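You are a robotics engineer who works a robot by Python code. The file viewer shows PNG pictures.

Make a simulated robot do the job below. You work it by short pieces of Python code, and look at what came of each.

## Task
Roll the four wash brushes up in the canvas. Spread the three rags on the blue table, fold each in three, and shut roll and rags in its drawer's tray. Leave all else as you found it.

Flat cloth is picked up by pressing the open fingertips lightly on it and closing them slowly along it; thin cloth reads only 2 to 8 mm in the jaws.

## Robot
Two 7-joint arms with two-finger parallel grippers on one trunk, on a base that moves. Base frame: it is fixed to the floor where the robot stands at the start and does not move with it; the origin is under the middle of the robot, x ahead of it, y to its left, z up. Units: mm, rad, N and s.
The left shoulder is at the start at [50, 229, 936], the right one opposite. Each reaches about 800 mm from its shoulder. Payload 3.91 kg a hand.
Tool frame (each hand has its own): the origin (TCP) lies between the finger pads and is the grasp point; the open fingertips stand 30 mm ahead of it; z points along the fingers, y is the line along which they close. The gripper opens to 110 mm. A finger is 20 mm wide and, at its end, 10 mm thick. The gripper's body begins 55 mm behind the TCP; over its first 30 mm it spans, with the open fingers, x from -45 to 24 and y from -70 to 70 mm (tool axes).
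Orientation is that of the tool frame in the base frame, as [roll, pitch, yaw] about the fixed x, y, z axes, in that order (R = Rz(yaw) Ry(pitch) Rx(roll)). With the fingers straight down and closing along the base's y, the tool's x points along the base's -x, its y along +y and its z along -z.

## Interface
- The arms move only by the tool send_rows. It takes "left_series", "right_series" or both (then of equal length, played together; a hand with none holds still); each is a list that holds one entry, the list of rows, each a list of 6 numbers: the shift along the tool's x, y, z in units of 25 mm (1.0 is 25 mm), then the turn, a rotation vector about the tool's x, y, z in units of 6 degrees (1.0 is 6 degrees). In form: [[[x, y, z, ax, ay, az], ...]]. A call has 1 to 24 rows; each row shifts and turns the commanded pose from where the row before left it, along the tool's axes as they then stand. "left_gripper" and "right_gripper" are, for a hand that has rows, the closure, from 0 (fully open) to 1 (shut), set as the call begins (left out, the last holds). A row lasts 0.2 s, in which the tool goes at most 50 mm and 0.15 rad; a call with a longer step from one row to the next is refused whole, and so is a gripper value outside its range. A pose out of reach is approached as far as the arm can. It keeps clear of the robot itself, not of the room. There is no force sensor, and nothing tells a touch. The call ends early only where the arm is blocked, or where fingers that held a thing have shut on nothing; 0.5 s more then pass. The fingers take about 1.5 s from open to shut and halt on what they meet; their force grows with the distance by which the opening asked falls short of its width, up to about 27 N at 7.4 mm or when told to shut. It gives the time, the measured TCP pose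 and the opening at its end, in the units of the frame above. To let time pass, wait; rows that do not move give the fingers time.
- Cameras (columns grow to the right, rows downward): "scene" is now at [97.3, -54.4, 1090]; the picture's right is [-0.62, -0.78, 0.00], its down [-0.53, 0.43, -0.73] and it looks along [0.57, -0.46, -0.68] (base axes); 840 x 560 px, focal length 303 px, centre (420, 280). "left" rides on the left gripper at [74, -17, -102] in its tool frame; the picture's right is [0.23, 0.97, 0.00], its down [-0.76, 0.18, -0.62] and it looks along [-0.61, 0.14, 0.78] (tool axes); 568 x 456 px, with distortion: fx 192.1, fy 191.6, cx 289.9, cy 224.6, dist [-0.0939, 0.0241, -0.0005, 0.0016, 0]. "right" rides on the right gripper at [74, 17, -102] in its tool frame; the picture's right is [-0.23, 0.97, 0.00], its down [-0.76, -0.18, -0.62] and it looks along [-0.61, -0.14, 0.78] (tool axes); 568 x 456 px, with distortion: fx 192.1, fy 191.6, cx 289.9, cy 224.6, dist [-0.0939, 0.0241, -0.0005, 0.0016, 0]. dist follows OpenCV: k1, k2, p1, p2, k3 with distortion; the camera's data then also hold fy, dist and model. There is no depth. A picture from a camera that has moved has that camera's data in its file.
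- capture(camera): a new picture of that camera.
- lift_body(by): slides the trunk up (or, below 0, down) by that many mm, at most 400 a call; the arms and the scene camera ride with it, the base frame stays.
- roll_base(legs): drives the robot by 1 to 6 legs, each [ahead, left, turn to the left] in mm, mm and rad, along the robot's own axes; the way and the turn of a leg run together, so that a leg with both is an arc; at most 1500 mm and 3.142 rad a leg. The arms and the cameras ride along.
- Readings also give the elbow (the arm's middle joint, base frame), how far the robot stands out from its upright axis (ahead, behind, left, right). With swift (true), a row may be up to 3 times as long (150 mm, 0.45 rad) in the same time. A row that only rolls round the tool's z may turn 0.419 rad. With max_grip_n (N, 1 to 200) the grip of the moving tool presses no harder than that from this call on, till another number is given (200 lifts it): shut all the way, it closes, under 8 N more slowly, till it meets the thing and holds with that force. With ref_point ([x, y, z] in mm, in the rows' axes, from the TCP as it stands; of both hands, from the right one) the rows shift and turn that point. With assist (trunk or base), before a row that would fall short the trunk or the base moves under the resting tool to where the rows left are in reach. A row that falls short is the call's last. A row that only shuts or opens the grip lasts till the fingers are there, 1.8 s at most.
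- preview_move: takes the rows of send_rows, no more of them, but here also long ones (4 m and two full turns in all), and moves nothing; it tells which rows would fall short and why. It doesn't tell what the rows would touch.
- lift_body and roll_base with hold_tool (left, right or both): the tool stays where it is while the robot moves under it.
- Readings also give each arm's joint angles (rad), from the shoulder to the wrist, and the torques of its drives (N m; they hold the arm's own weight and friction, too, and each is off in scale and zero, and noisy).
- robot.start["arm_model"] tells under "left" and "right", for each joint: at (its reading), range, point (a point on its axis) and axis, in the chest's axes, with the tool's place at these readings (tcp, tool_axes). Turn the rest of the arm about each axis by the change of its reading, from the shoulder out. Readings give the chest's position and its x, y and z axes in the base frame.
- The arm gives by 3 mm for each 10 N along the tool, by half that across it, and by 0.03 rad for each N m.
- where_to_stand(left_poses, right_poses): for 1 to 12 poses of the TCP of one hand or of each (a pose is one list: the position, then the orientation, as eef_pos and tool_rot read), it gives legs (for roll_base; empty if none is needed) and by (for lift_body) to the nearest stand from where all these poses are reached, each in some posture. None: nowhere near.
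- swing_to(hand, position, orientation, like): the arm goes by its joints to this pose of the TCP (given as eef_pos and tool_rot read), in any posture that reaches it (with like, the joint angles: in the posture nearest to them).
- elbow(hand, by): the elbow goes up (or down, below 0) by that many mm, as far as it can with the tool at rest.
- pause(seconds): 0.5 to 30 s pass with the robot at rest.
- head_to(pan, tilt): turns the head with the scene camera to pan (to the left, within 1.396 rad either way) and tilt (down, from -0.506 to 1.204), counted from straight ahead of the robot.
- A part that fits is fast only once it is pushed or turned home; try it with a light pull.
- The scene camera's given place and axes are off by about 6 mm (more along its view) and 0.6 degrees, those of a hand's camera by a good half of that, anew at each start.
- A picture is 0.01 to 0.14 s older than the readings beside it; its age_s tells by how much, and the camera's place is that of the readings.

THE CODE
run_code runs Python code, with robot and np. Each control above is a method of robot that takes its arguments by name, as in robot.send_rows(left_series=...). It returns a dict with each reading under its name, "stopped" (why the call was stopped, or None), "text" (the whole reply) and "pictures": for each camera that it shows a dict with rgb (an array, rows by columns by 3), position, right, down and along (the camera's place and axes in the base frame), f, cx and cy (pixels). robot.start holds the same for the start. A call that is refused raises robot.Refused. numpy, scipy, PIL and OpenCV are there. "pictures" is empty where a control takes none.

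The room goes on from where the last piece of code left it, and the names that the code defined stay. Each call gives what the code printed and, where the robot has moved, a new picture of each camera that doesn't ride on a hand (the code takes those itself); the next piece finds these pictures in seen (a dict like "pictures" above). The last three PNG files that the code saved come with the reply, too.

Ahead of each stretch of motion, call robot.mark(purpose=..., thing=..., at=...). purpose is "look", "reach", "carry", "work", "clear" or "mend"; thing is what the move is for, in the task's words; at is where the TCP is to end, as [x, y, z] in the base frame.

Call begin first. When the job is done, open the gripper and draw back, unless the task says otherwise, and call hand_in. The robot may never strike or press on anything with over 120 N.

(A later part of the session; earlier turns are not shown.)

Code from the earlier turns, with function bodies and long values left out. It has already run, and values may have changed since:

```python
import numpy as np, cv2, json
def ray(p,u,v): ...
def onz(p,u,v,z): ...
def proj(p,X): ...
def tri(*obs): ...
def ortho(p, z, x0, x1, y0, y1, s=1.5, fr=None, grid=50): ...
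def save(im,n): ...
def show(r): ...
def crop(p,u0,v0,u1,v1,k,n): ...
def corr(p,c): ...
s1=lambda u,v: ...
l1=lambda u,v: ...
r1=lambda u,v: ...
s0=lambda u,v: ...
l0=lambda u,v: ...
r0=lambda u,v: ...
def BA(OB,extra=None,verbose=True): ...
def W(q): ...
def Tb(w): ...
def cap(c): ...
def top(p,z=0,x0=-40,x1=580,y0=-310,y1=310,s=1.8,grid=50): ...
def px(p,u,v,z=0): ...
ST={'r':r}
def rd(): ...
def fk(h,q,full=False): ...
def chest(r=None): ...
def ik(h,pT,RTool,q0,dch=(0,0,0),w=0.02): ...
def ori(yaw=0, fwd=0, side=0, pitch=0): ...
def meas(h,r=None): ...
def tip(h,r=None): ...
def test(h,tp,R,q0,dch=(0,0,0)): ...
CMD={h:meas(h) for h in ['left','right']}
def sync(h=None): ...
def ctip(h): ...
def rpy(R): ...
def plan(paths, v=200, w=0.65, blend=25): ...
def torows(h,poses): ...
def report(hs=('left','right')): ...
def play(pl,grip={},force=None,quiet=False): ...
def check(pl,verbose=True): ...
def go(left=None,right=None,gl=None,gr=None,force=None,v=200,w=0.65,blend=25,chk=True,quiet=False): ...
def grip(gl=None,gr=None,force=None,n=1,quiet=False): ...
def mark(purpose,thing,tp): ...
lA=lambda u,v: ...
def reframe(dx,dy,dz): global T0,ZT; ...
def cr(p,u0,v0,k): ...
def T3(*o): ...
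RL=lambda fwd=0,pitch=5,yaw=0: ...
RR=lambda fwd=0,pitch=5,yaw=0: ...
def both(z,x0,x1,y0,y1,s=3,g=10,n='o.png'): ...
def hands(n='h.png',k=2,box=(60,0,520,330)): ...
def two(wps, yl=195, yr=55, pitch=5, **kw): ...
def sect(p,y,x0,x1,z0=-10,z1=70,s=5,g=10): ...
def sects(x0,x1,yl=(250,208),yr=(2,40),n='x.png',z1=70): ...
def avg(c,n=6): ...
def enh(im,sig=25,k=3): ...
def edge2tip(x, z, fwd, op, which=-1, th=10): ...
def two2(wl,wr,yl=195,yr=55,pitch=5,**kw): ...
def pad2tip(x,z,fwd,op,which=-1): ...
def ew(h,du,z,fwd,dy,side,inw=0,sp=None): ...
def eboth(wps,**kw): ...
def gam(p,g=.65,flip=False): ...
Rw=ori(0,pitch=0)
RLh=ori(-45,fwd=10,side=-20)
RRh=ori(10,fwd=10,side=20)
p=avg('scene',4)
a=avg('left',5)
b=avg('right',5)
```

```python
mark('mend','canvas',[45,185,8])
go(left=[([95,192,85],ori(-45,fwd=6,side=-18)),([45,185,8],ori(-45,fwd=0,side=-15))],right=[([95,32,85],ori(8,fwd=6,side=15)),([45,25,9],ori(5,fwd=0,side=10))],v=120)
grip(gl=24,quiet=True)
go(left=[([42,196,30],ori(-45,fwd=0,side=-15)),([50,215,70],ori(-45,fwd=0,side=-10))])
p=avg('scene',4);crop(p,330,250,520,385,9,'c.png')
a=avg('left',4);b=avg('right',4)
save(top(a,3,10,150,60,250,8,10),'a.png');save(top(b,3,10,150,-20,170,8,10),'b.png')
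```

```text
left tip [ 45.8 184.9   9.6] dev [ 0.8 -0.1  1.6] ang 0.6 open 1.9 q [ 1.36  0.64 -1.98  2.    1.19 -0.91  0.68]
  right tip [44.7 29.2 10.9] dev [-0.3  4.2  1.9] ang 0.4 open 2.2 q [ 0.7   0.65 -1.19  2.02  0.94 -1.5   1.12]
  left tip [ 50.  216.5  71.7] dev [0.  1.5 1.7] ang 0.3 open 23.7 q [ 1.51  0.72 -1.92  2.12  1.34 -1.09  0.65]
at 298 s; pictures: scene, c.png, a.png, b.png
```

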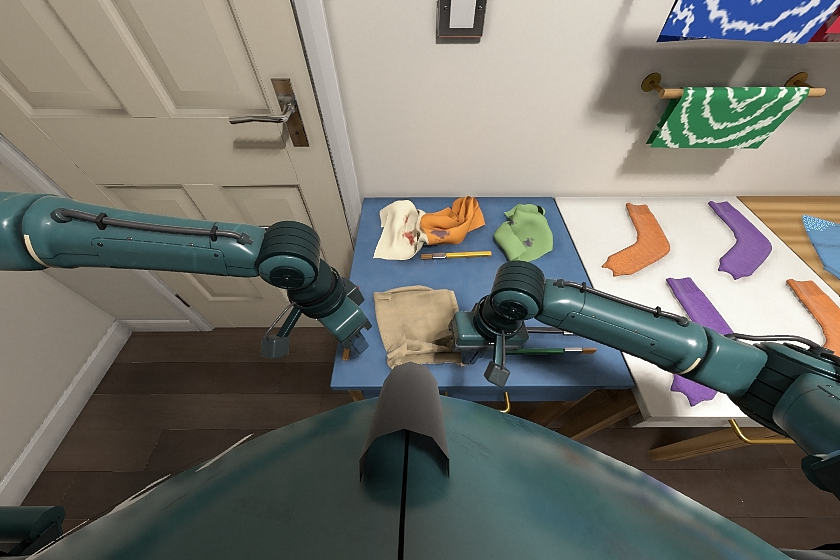

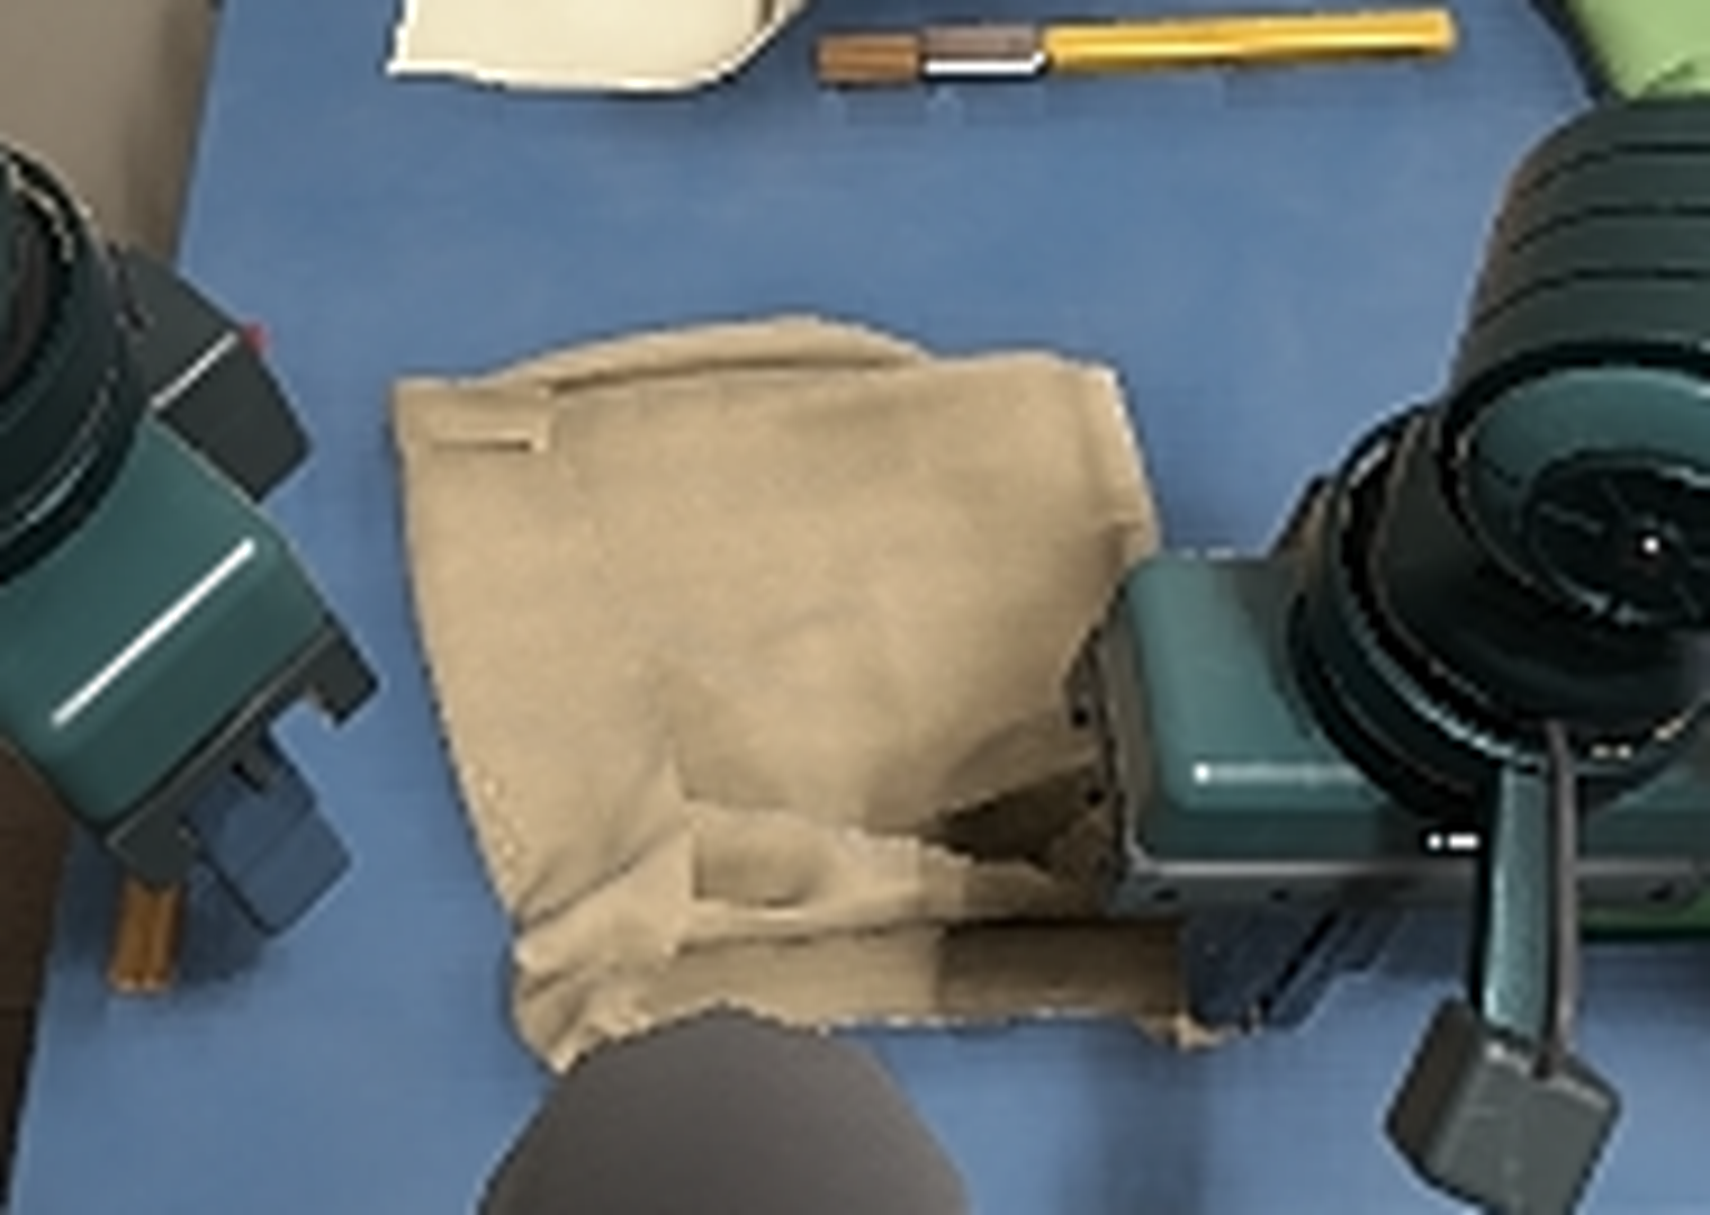

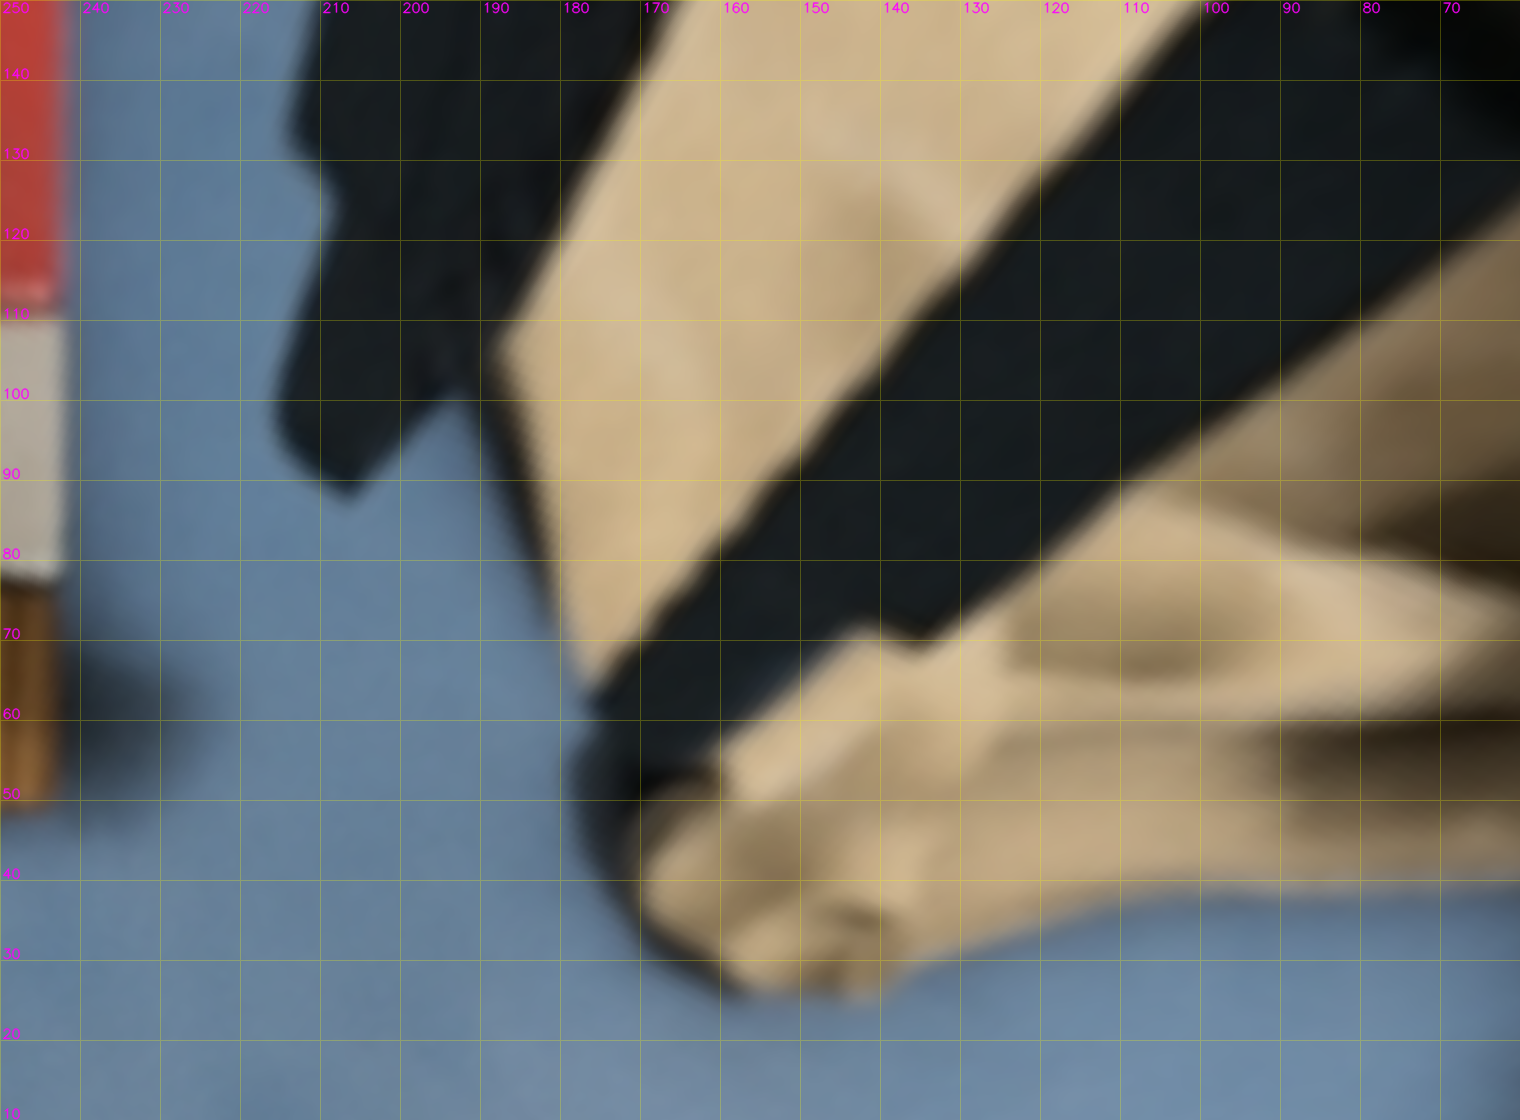

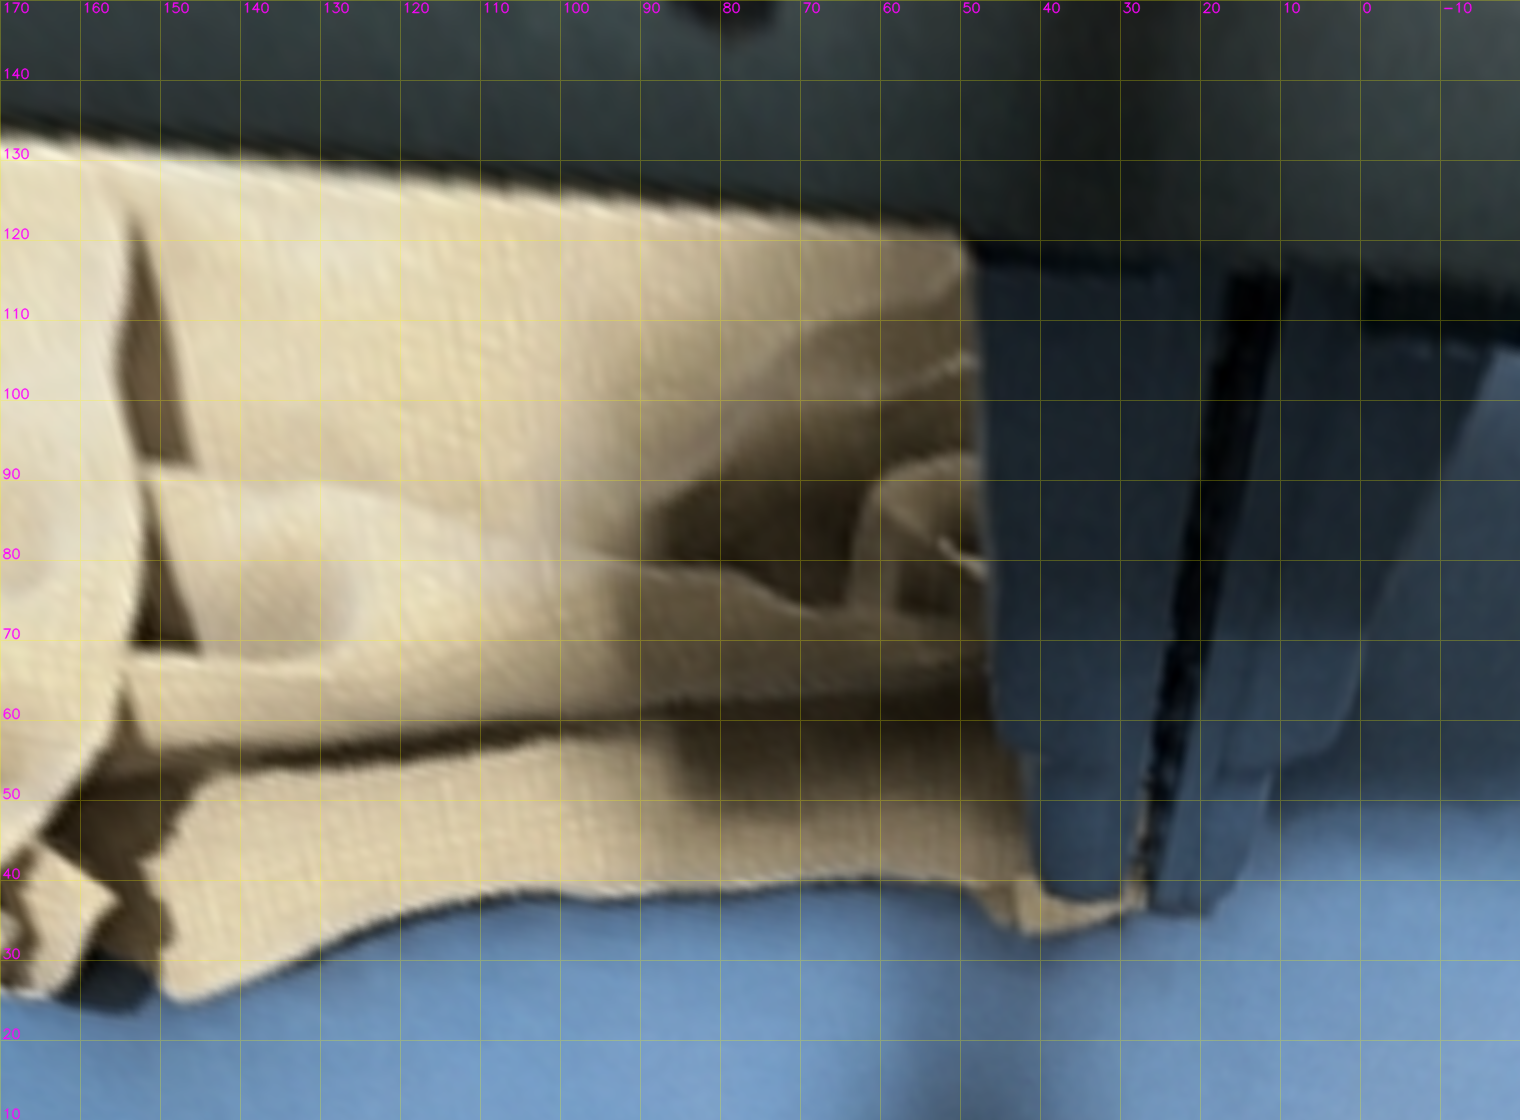

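```python
S=cr(p,330,250,9)
for u,v in [(550,395),(545,440),(600,560),(670,760),(695,830),(680,930),(395,385),(440,700),(515,940),(1115,375),(1150,525),(1115,525),(800,320)]: print((u,v),px(*S(u,v),5).round())
p=avg('scene',10)
im=top(p,4,10,240,-20,260,5.5,0).astype(float);g=cv2.GaussianBlur(im,(0,0),14);e=np.clip(im+2.2*(im-g),0,255).astype(np.uint8)
q=top(p,4,10,240,-20,260,5.5,20).astype(float)-top(p,4,10,240,-20,260,5.5,0).astype(float)
save(np.clip(e+q,0,255).astype(np.uint8),'t.png')
```

```text
(550, 395) [196. 173.   5.]
(545, 440) [183. 174.   5.]
(600, 560) [150. 159.   5.]
(670, 760) [ 99. 142.   5.]
(695, 830) [ 82. 136.   5.]
(680, 930) [ 59. 139.   5.]
(395, 385) [199. 211.   5.]
(440, 700) [114. 193.   5.]
(515, 940) [ 57. 173.   5.]
(1115, 375) [202.  38.   5.]
(1150, 525) [159.  33.   5.]
(1115, 525) [159.  41.   5.]
(800, 320) [218. 113.   5.]
at 298 s; pictures: t.png
```

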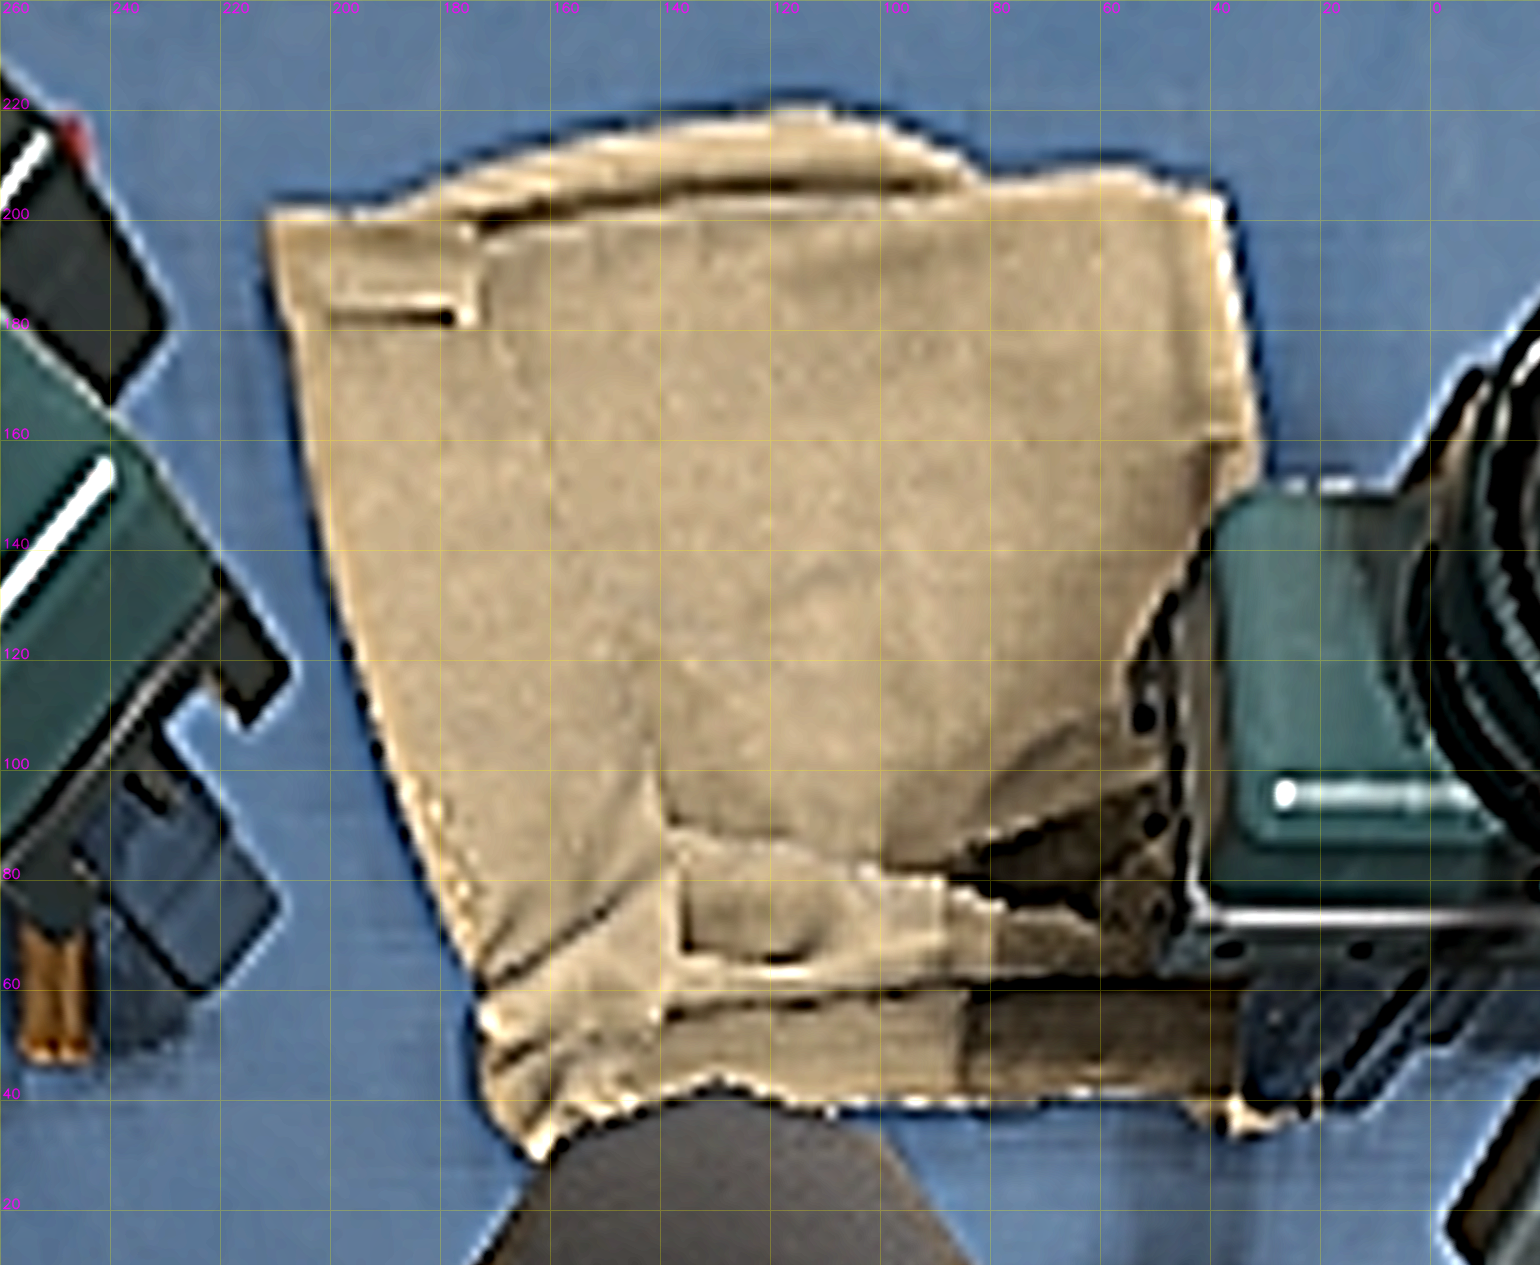

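```python
grip(gr=22,quiet=True)
mark('mend','canvas',[150,48,3])
go(right=[([48,22,45],ori(15,side=10)),([150,66,40],ori(104,pitch=26)),([150,68,3.5],ori(104,pitch=26),70)],gr=60,blend=15)
go(right=[([155,48,3.5],ori(91,pitch=26))],v=60)
p=avg('scene',6)
def flat(p,z=4,x0=10,x1=290,y0=-50,y1=270,s=4.5,n='t.png',k=1.6):
    im=top(p,z,x0,x1,y0,y1,s,0).astype(float);g=cv2.GaussianBlur(im,(0,0),3*s);e=im+k*(im-g)
    q=top(p,z,x0,x1,y0,y1,s,20).astype(float)-im
    save(np.clip(e+q,0,255).astype(np.uint8),n)
flat(p)
```

```text
right tip [150.4  70.2   6.9] dev [0.4 2.2 3.4] ang 0.2 open 59.9 q [ 0.9   0.5  -1.24  1.48  1.38 -1.23 -1.  ]
  right tip [155.   51.2   6.9] dev [0.  3.2 3.4] ang 0.5 open 60.3 q [ 0.87  0.6  -1.24  1.58  1.31 -1.13 -0.76]
at 303 s; pictures: scene, t.png
```

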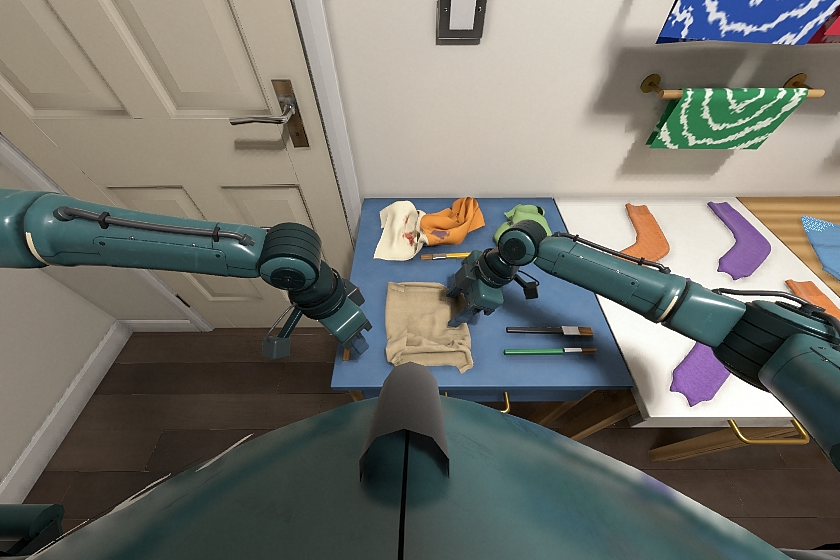

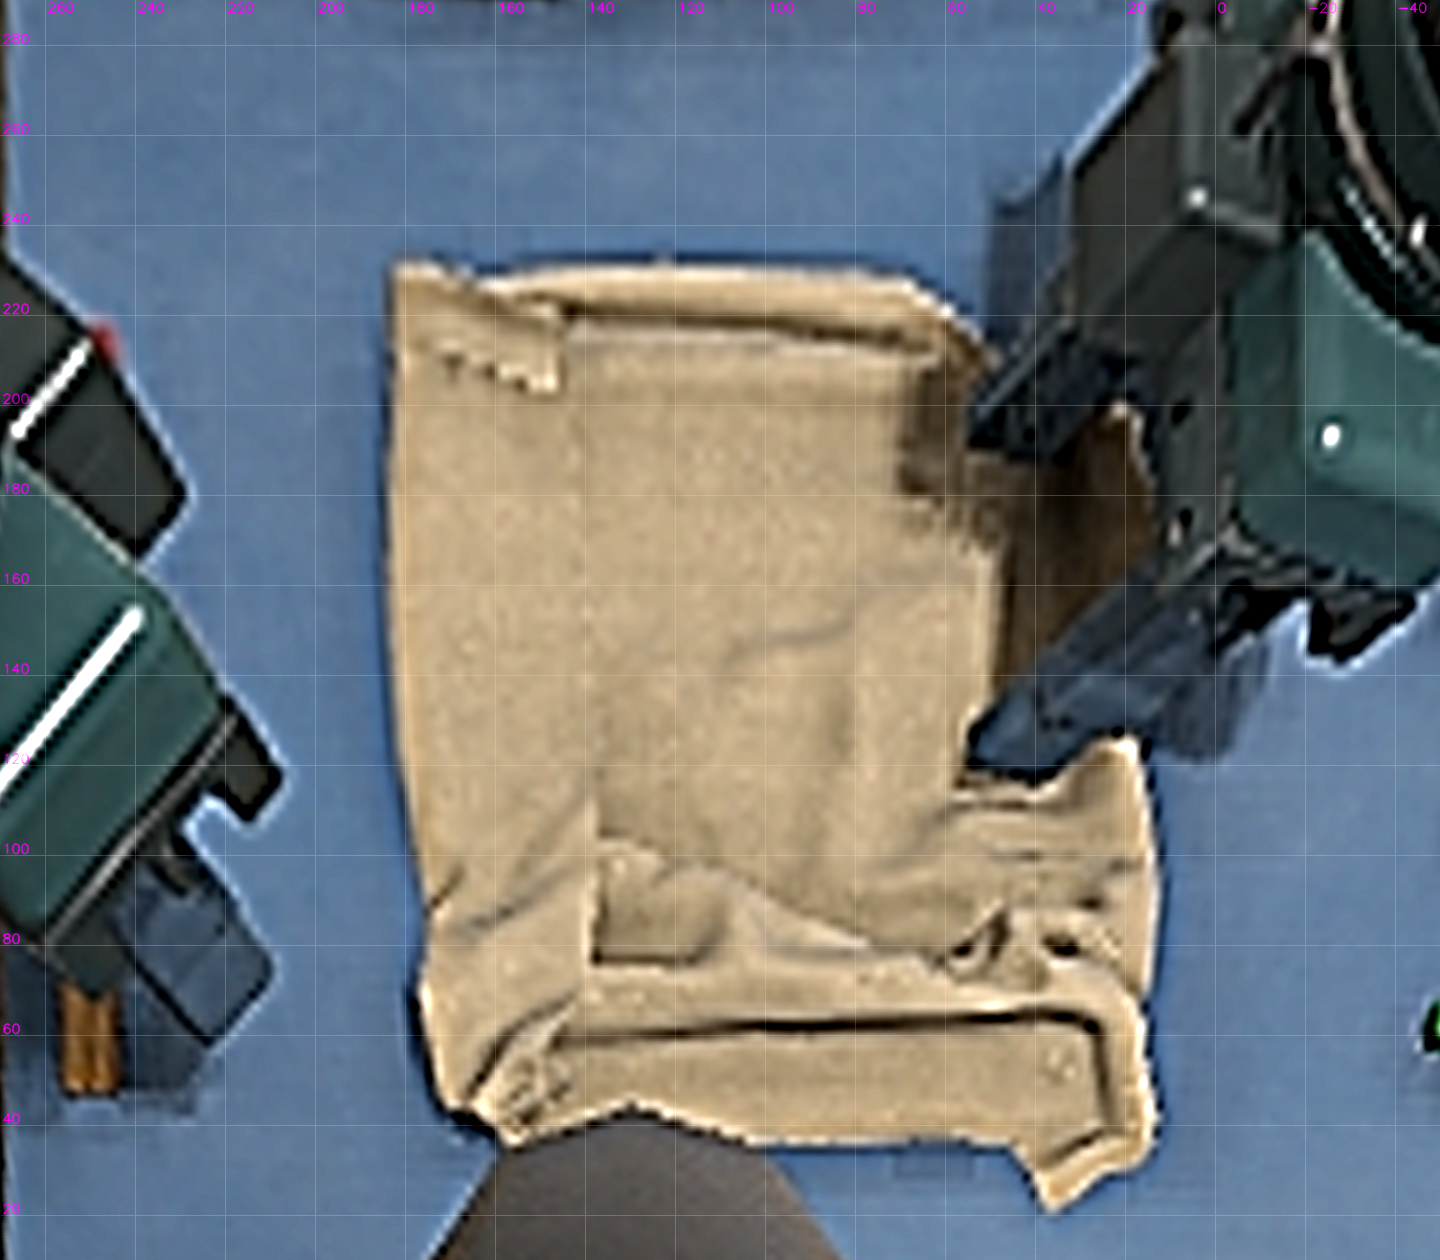

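```python
Rs=ori(-90,pitch=0)
go(left=[([156,122,45],Rs),([156,116,0],Rs,70)],gl=66,blend=15)
go(left=[([156,222,0],Rs)],v=70)
p=avg('scene',6);flat(p)
hands('h0.png')
```

```text
left tip [155.7 117.5   1.1] dev [-0.3  1.5  1.1] ang 0.2 open 65.9 q [ 1.41  0.14 -1.96  1.35  1.49 -1.14 -0.31]
  left tip [155.8 224.2   1.1] dev [-0.2  2.2  1.1] ang 0.1 open 65.9 q [ 1.45  0.44 -2.    1.56  1.45 -1.09 -0.4 ]
at 307 s; pictures: scene, t.png, h0.png
```

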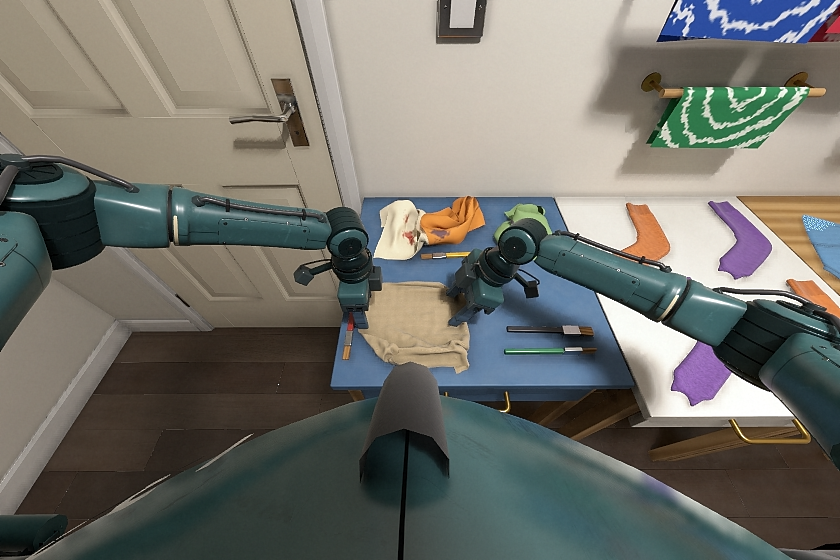

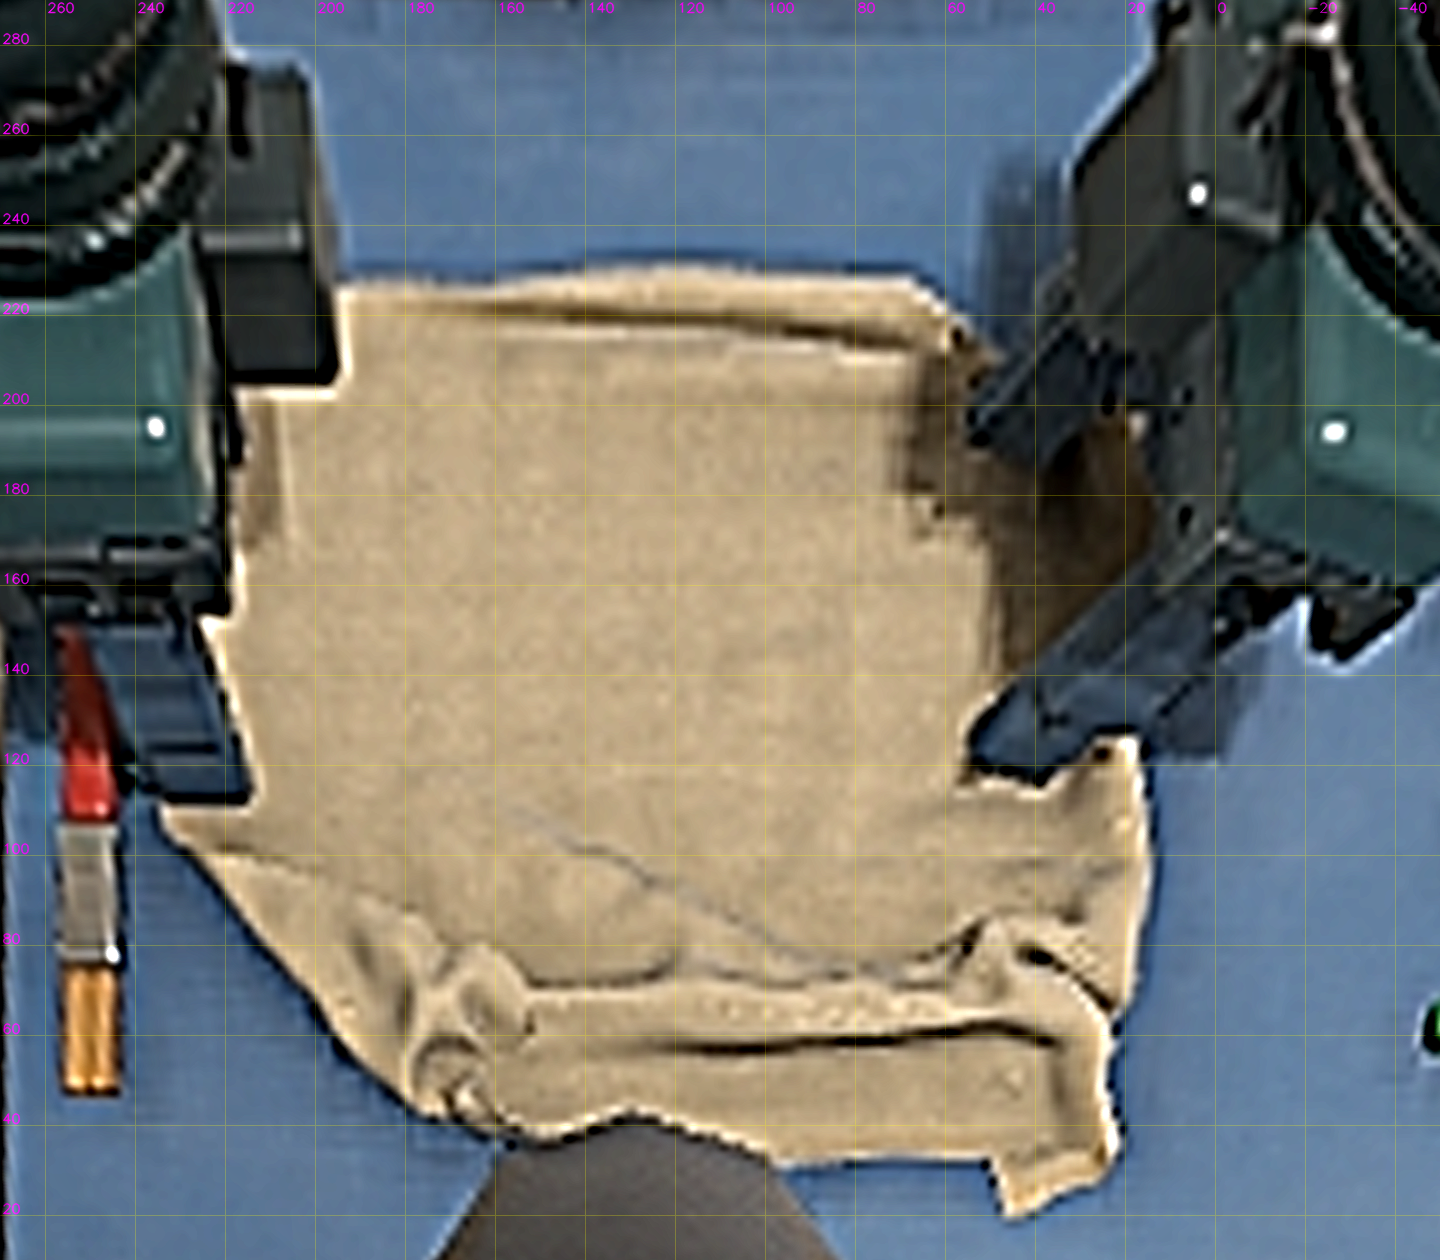

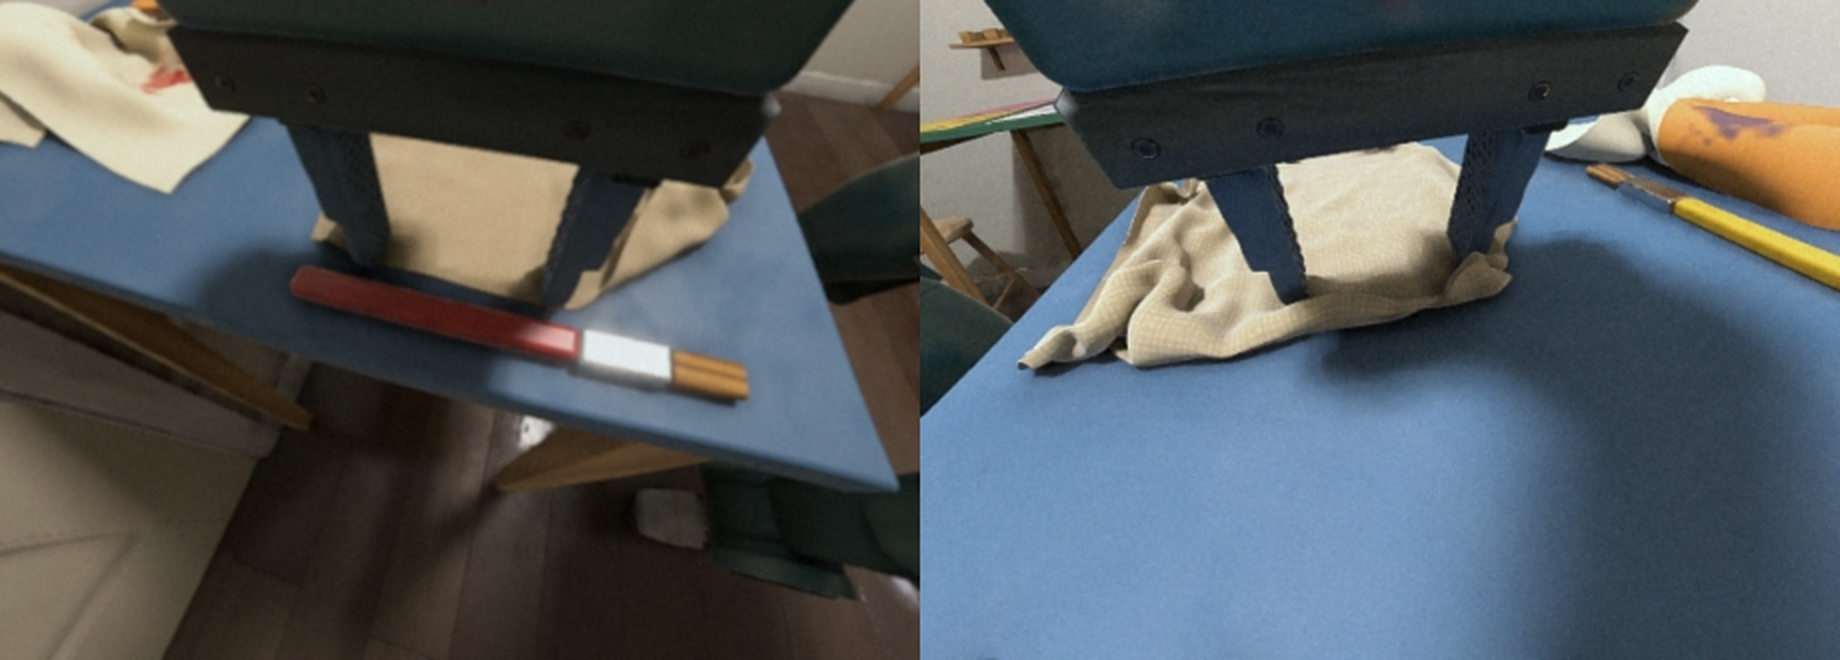

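```python
Rpin=ori(91,pitch=26);Rs=ori(-42,pitch=0)
go(left=[([174,216,0],CMD['left'][1])],right=[([173,42,3.5],Rpin)],v=60,quiet=True)
go(left=[([170,205,30],ori(-80)),([135,130,30],Rs),([128,128,0],Rs,70)],gl=18,blend=12)
go(left=[([18,218,0],Rs)],v=70)
go(left=[([22,216,35],Rs),([150,165,50],ori(-90,pitch=20))],gl=60,quiet=True)
p=avg('scene',6);flat(p)
```

```text
left tip [127.7 129.1   1.1] dev [-0.3  1.1  1.1] ang 0.1 open 17.8 q [ 1.41  0.2  -1.97  1.5   1.43 -1.13  0.63]
  left tip [ 17.6 220.2   1.5] dev [-0.4  2.2  1.5] ang 0.2 open 17.8 q [ 1.45  0.53 -2.11  2.06  1.16 -1.11  0.92]
at 315 s; pictures: scene, t.png
```

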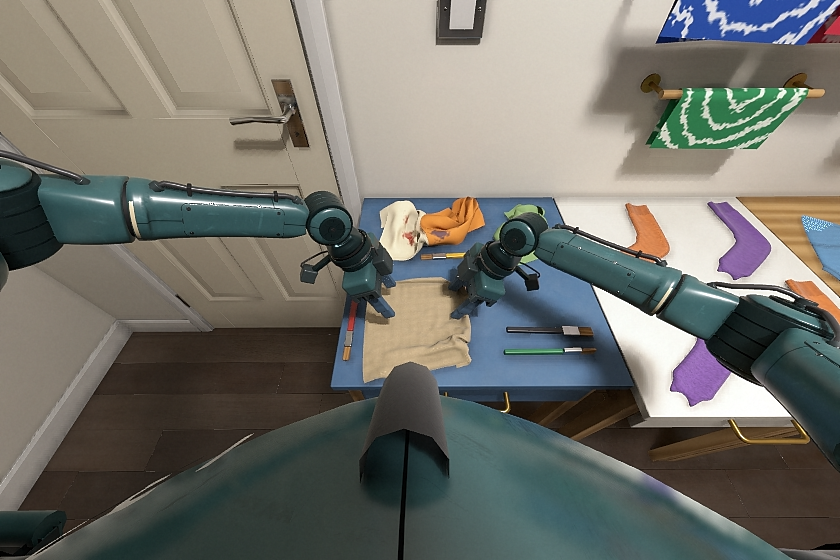

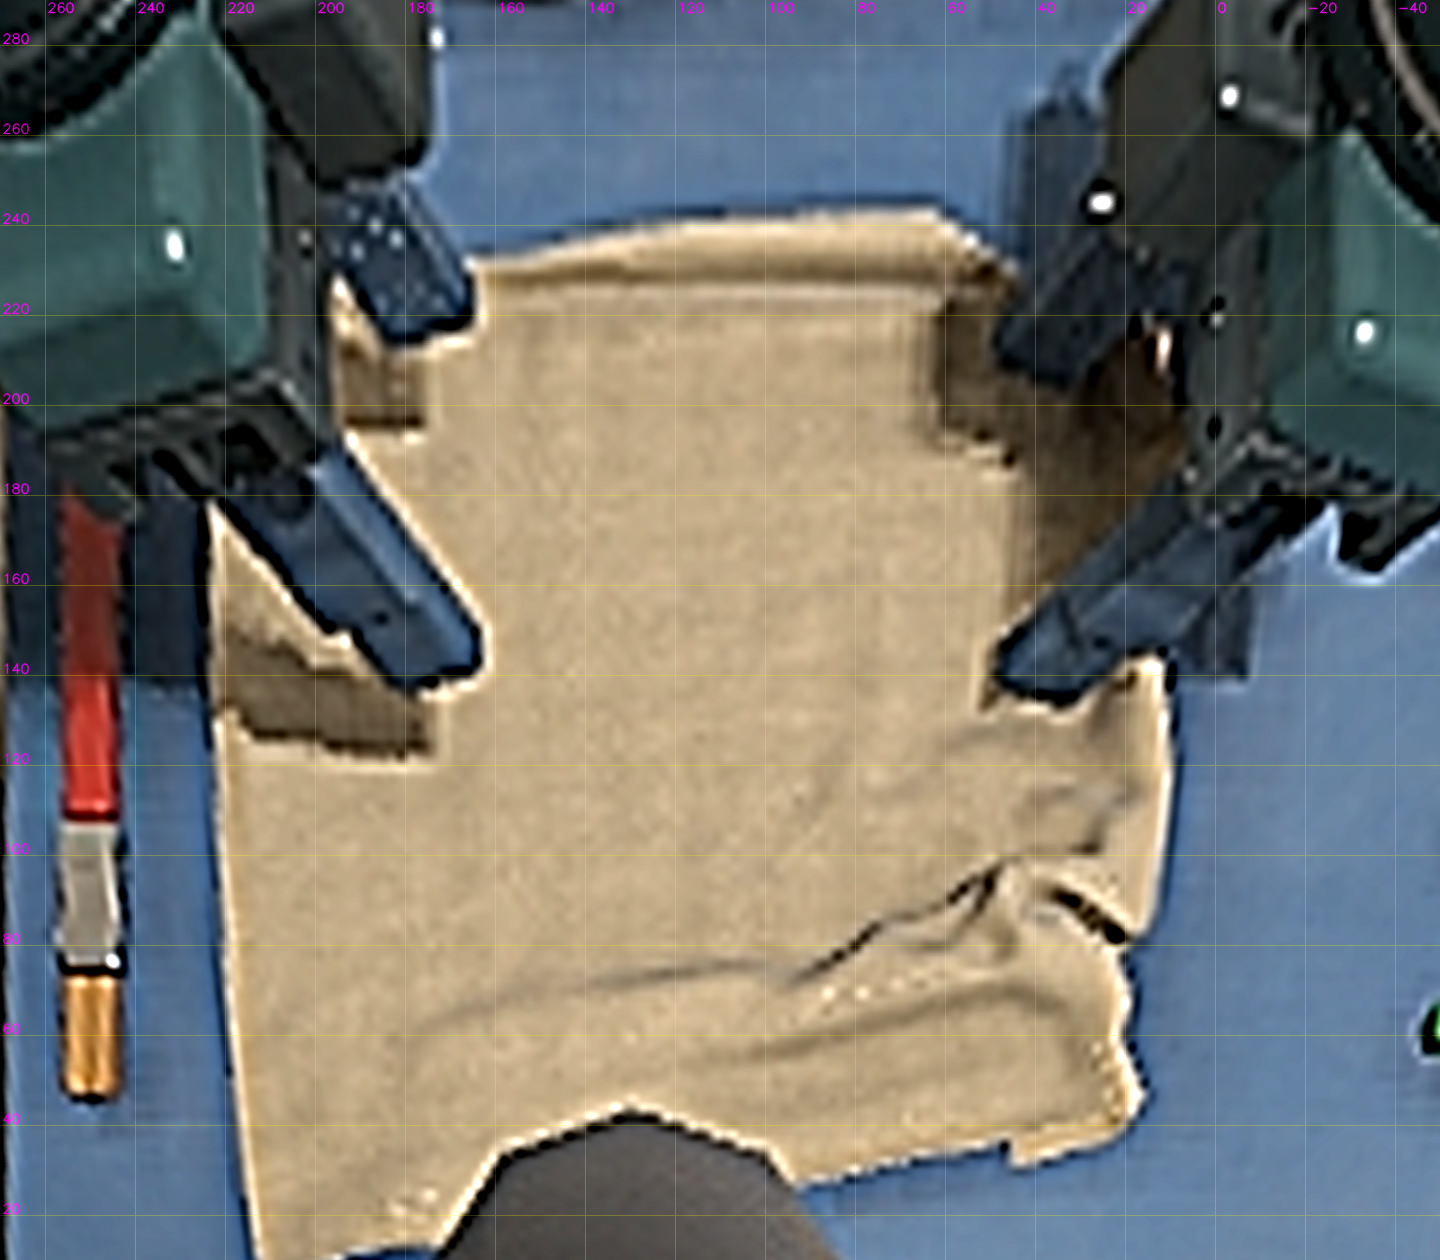

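```python
go(left=[([150,160,0.3],ori(-90,pitch=20),70)])
go(right=[([172,46,18],ori(90,pitch=20)),([168,66,16],ori(90,pitch=6)),([168,66,2.3],ori(90,pitch=6),70)],blend=5)
go(right=[([168,-28,2.3],ori(90,pitch=6))],v=70)
Rs=ori(42,pitch=0)
go(right=[([165,-20,30],ori(80,pitch=4)),([135,72,30],Rs),([128,74,1.3],Rs,70)],gr=18,blend=12)
p=avg('scene',6);flat(p,n='t2.png')
go(right=[([22,-18,1.3],Rs)],v=70)
go(right=[([26,-15,35],Rs),([120,20,60],ori(110,pitch=10))],quiet=True)
p=avg('scene',6);flat(p);hands('h0.png')
```

```text
left tip [150.4 161.5   3.8] dev [0.4 1.5 3.5] ang 0.4 open 59.9 q [ 1.39  0.49 -1.96  1.58  1.57 -0.79 -0.52]
  right tip [167.   68.2   3.7] dev [-1.   2.2  1.4] ang 0.3 open 60.3 q [ 1.02  0.37 -1.38  1.46  1.12 -1.4  -0.52]
  right tip [167.4 -26.6   3.8] dev [-0.6  1.4  1.5] ang 0.3 open 60.3 q [ 1.01  0.62 -1.36  1.57  1.18 -1.36 -0.65]
  right tip [127.1  76.6   2.8] dev [-0.9  2.6  1.5] ang 0.3 open 17.0 q [ 0.95  0.32 -1.34  1.56  0.98 -1.58  0.44]
  right tip [ 20.9 -16.7   2.6] dev [-1.1  1.3  1.3] ang 0.1 open 17.0 q [ 0.8   0.72 -1.38  2.09  0.92 -1.56  0.59]
at 327 s; pictures: scene, t2.png, t.png, h0.png
```

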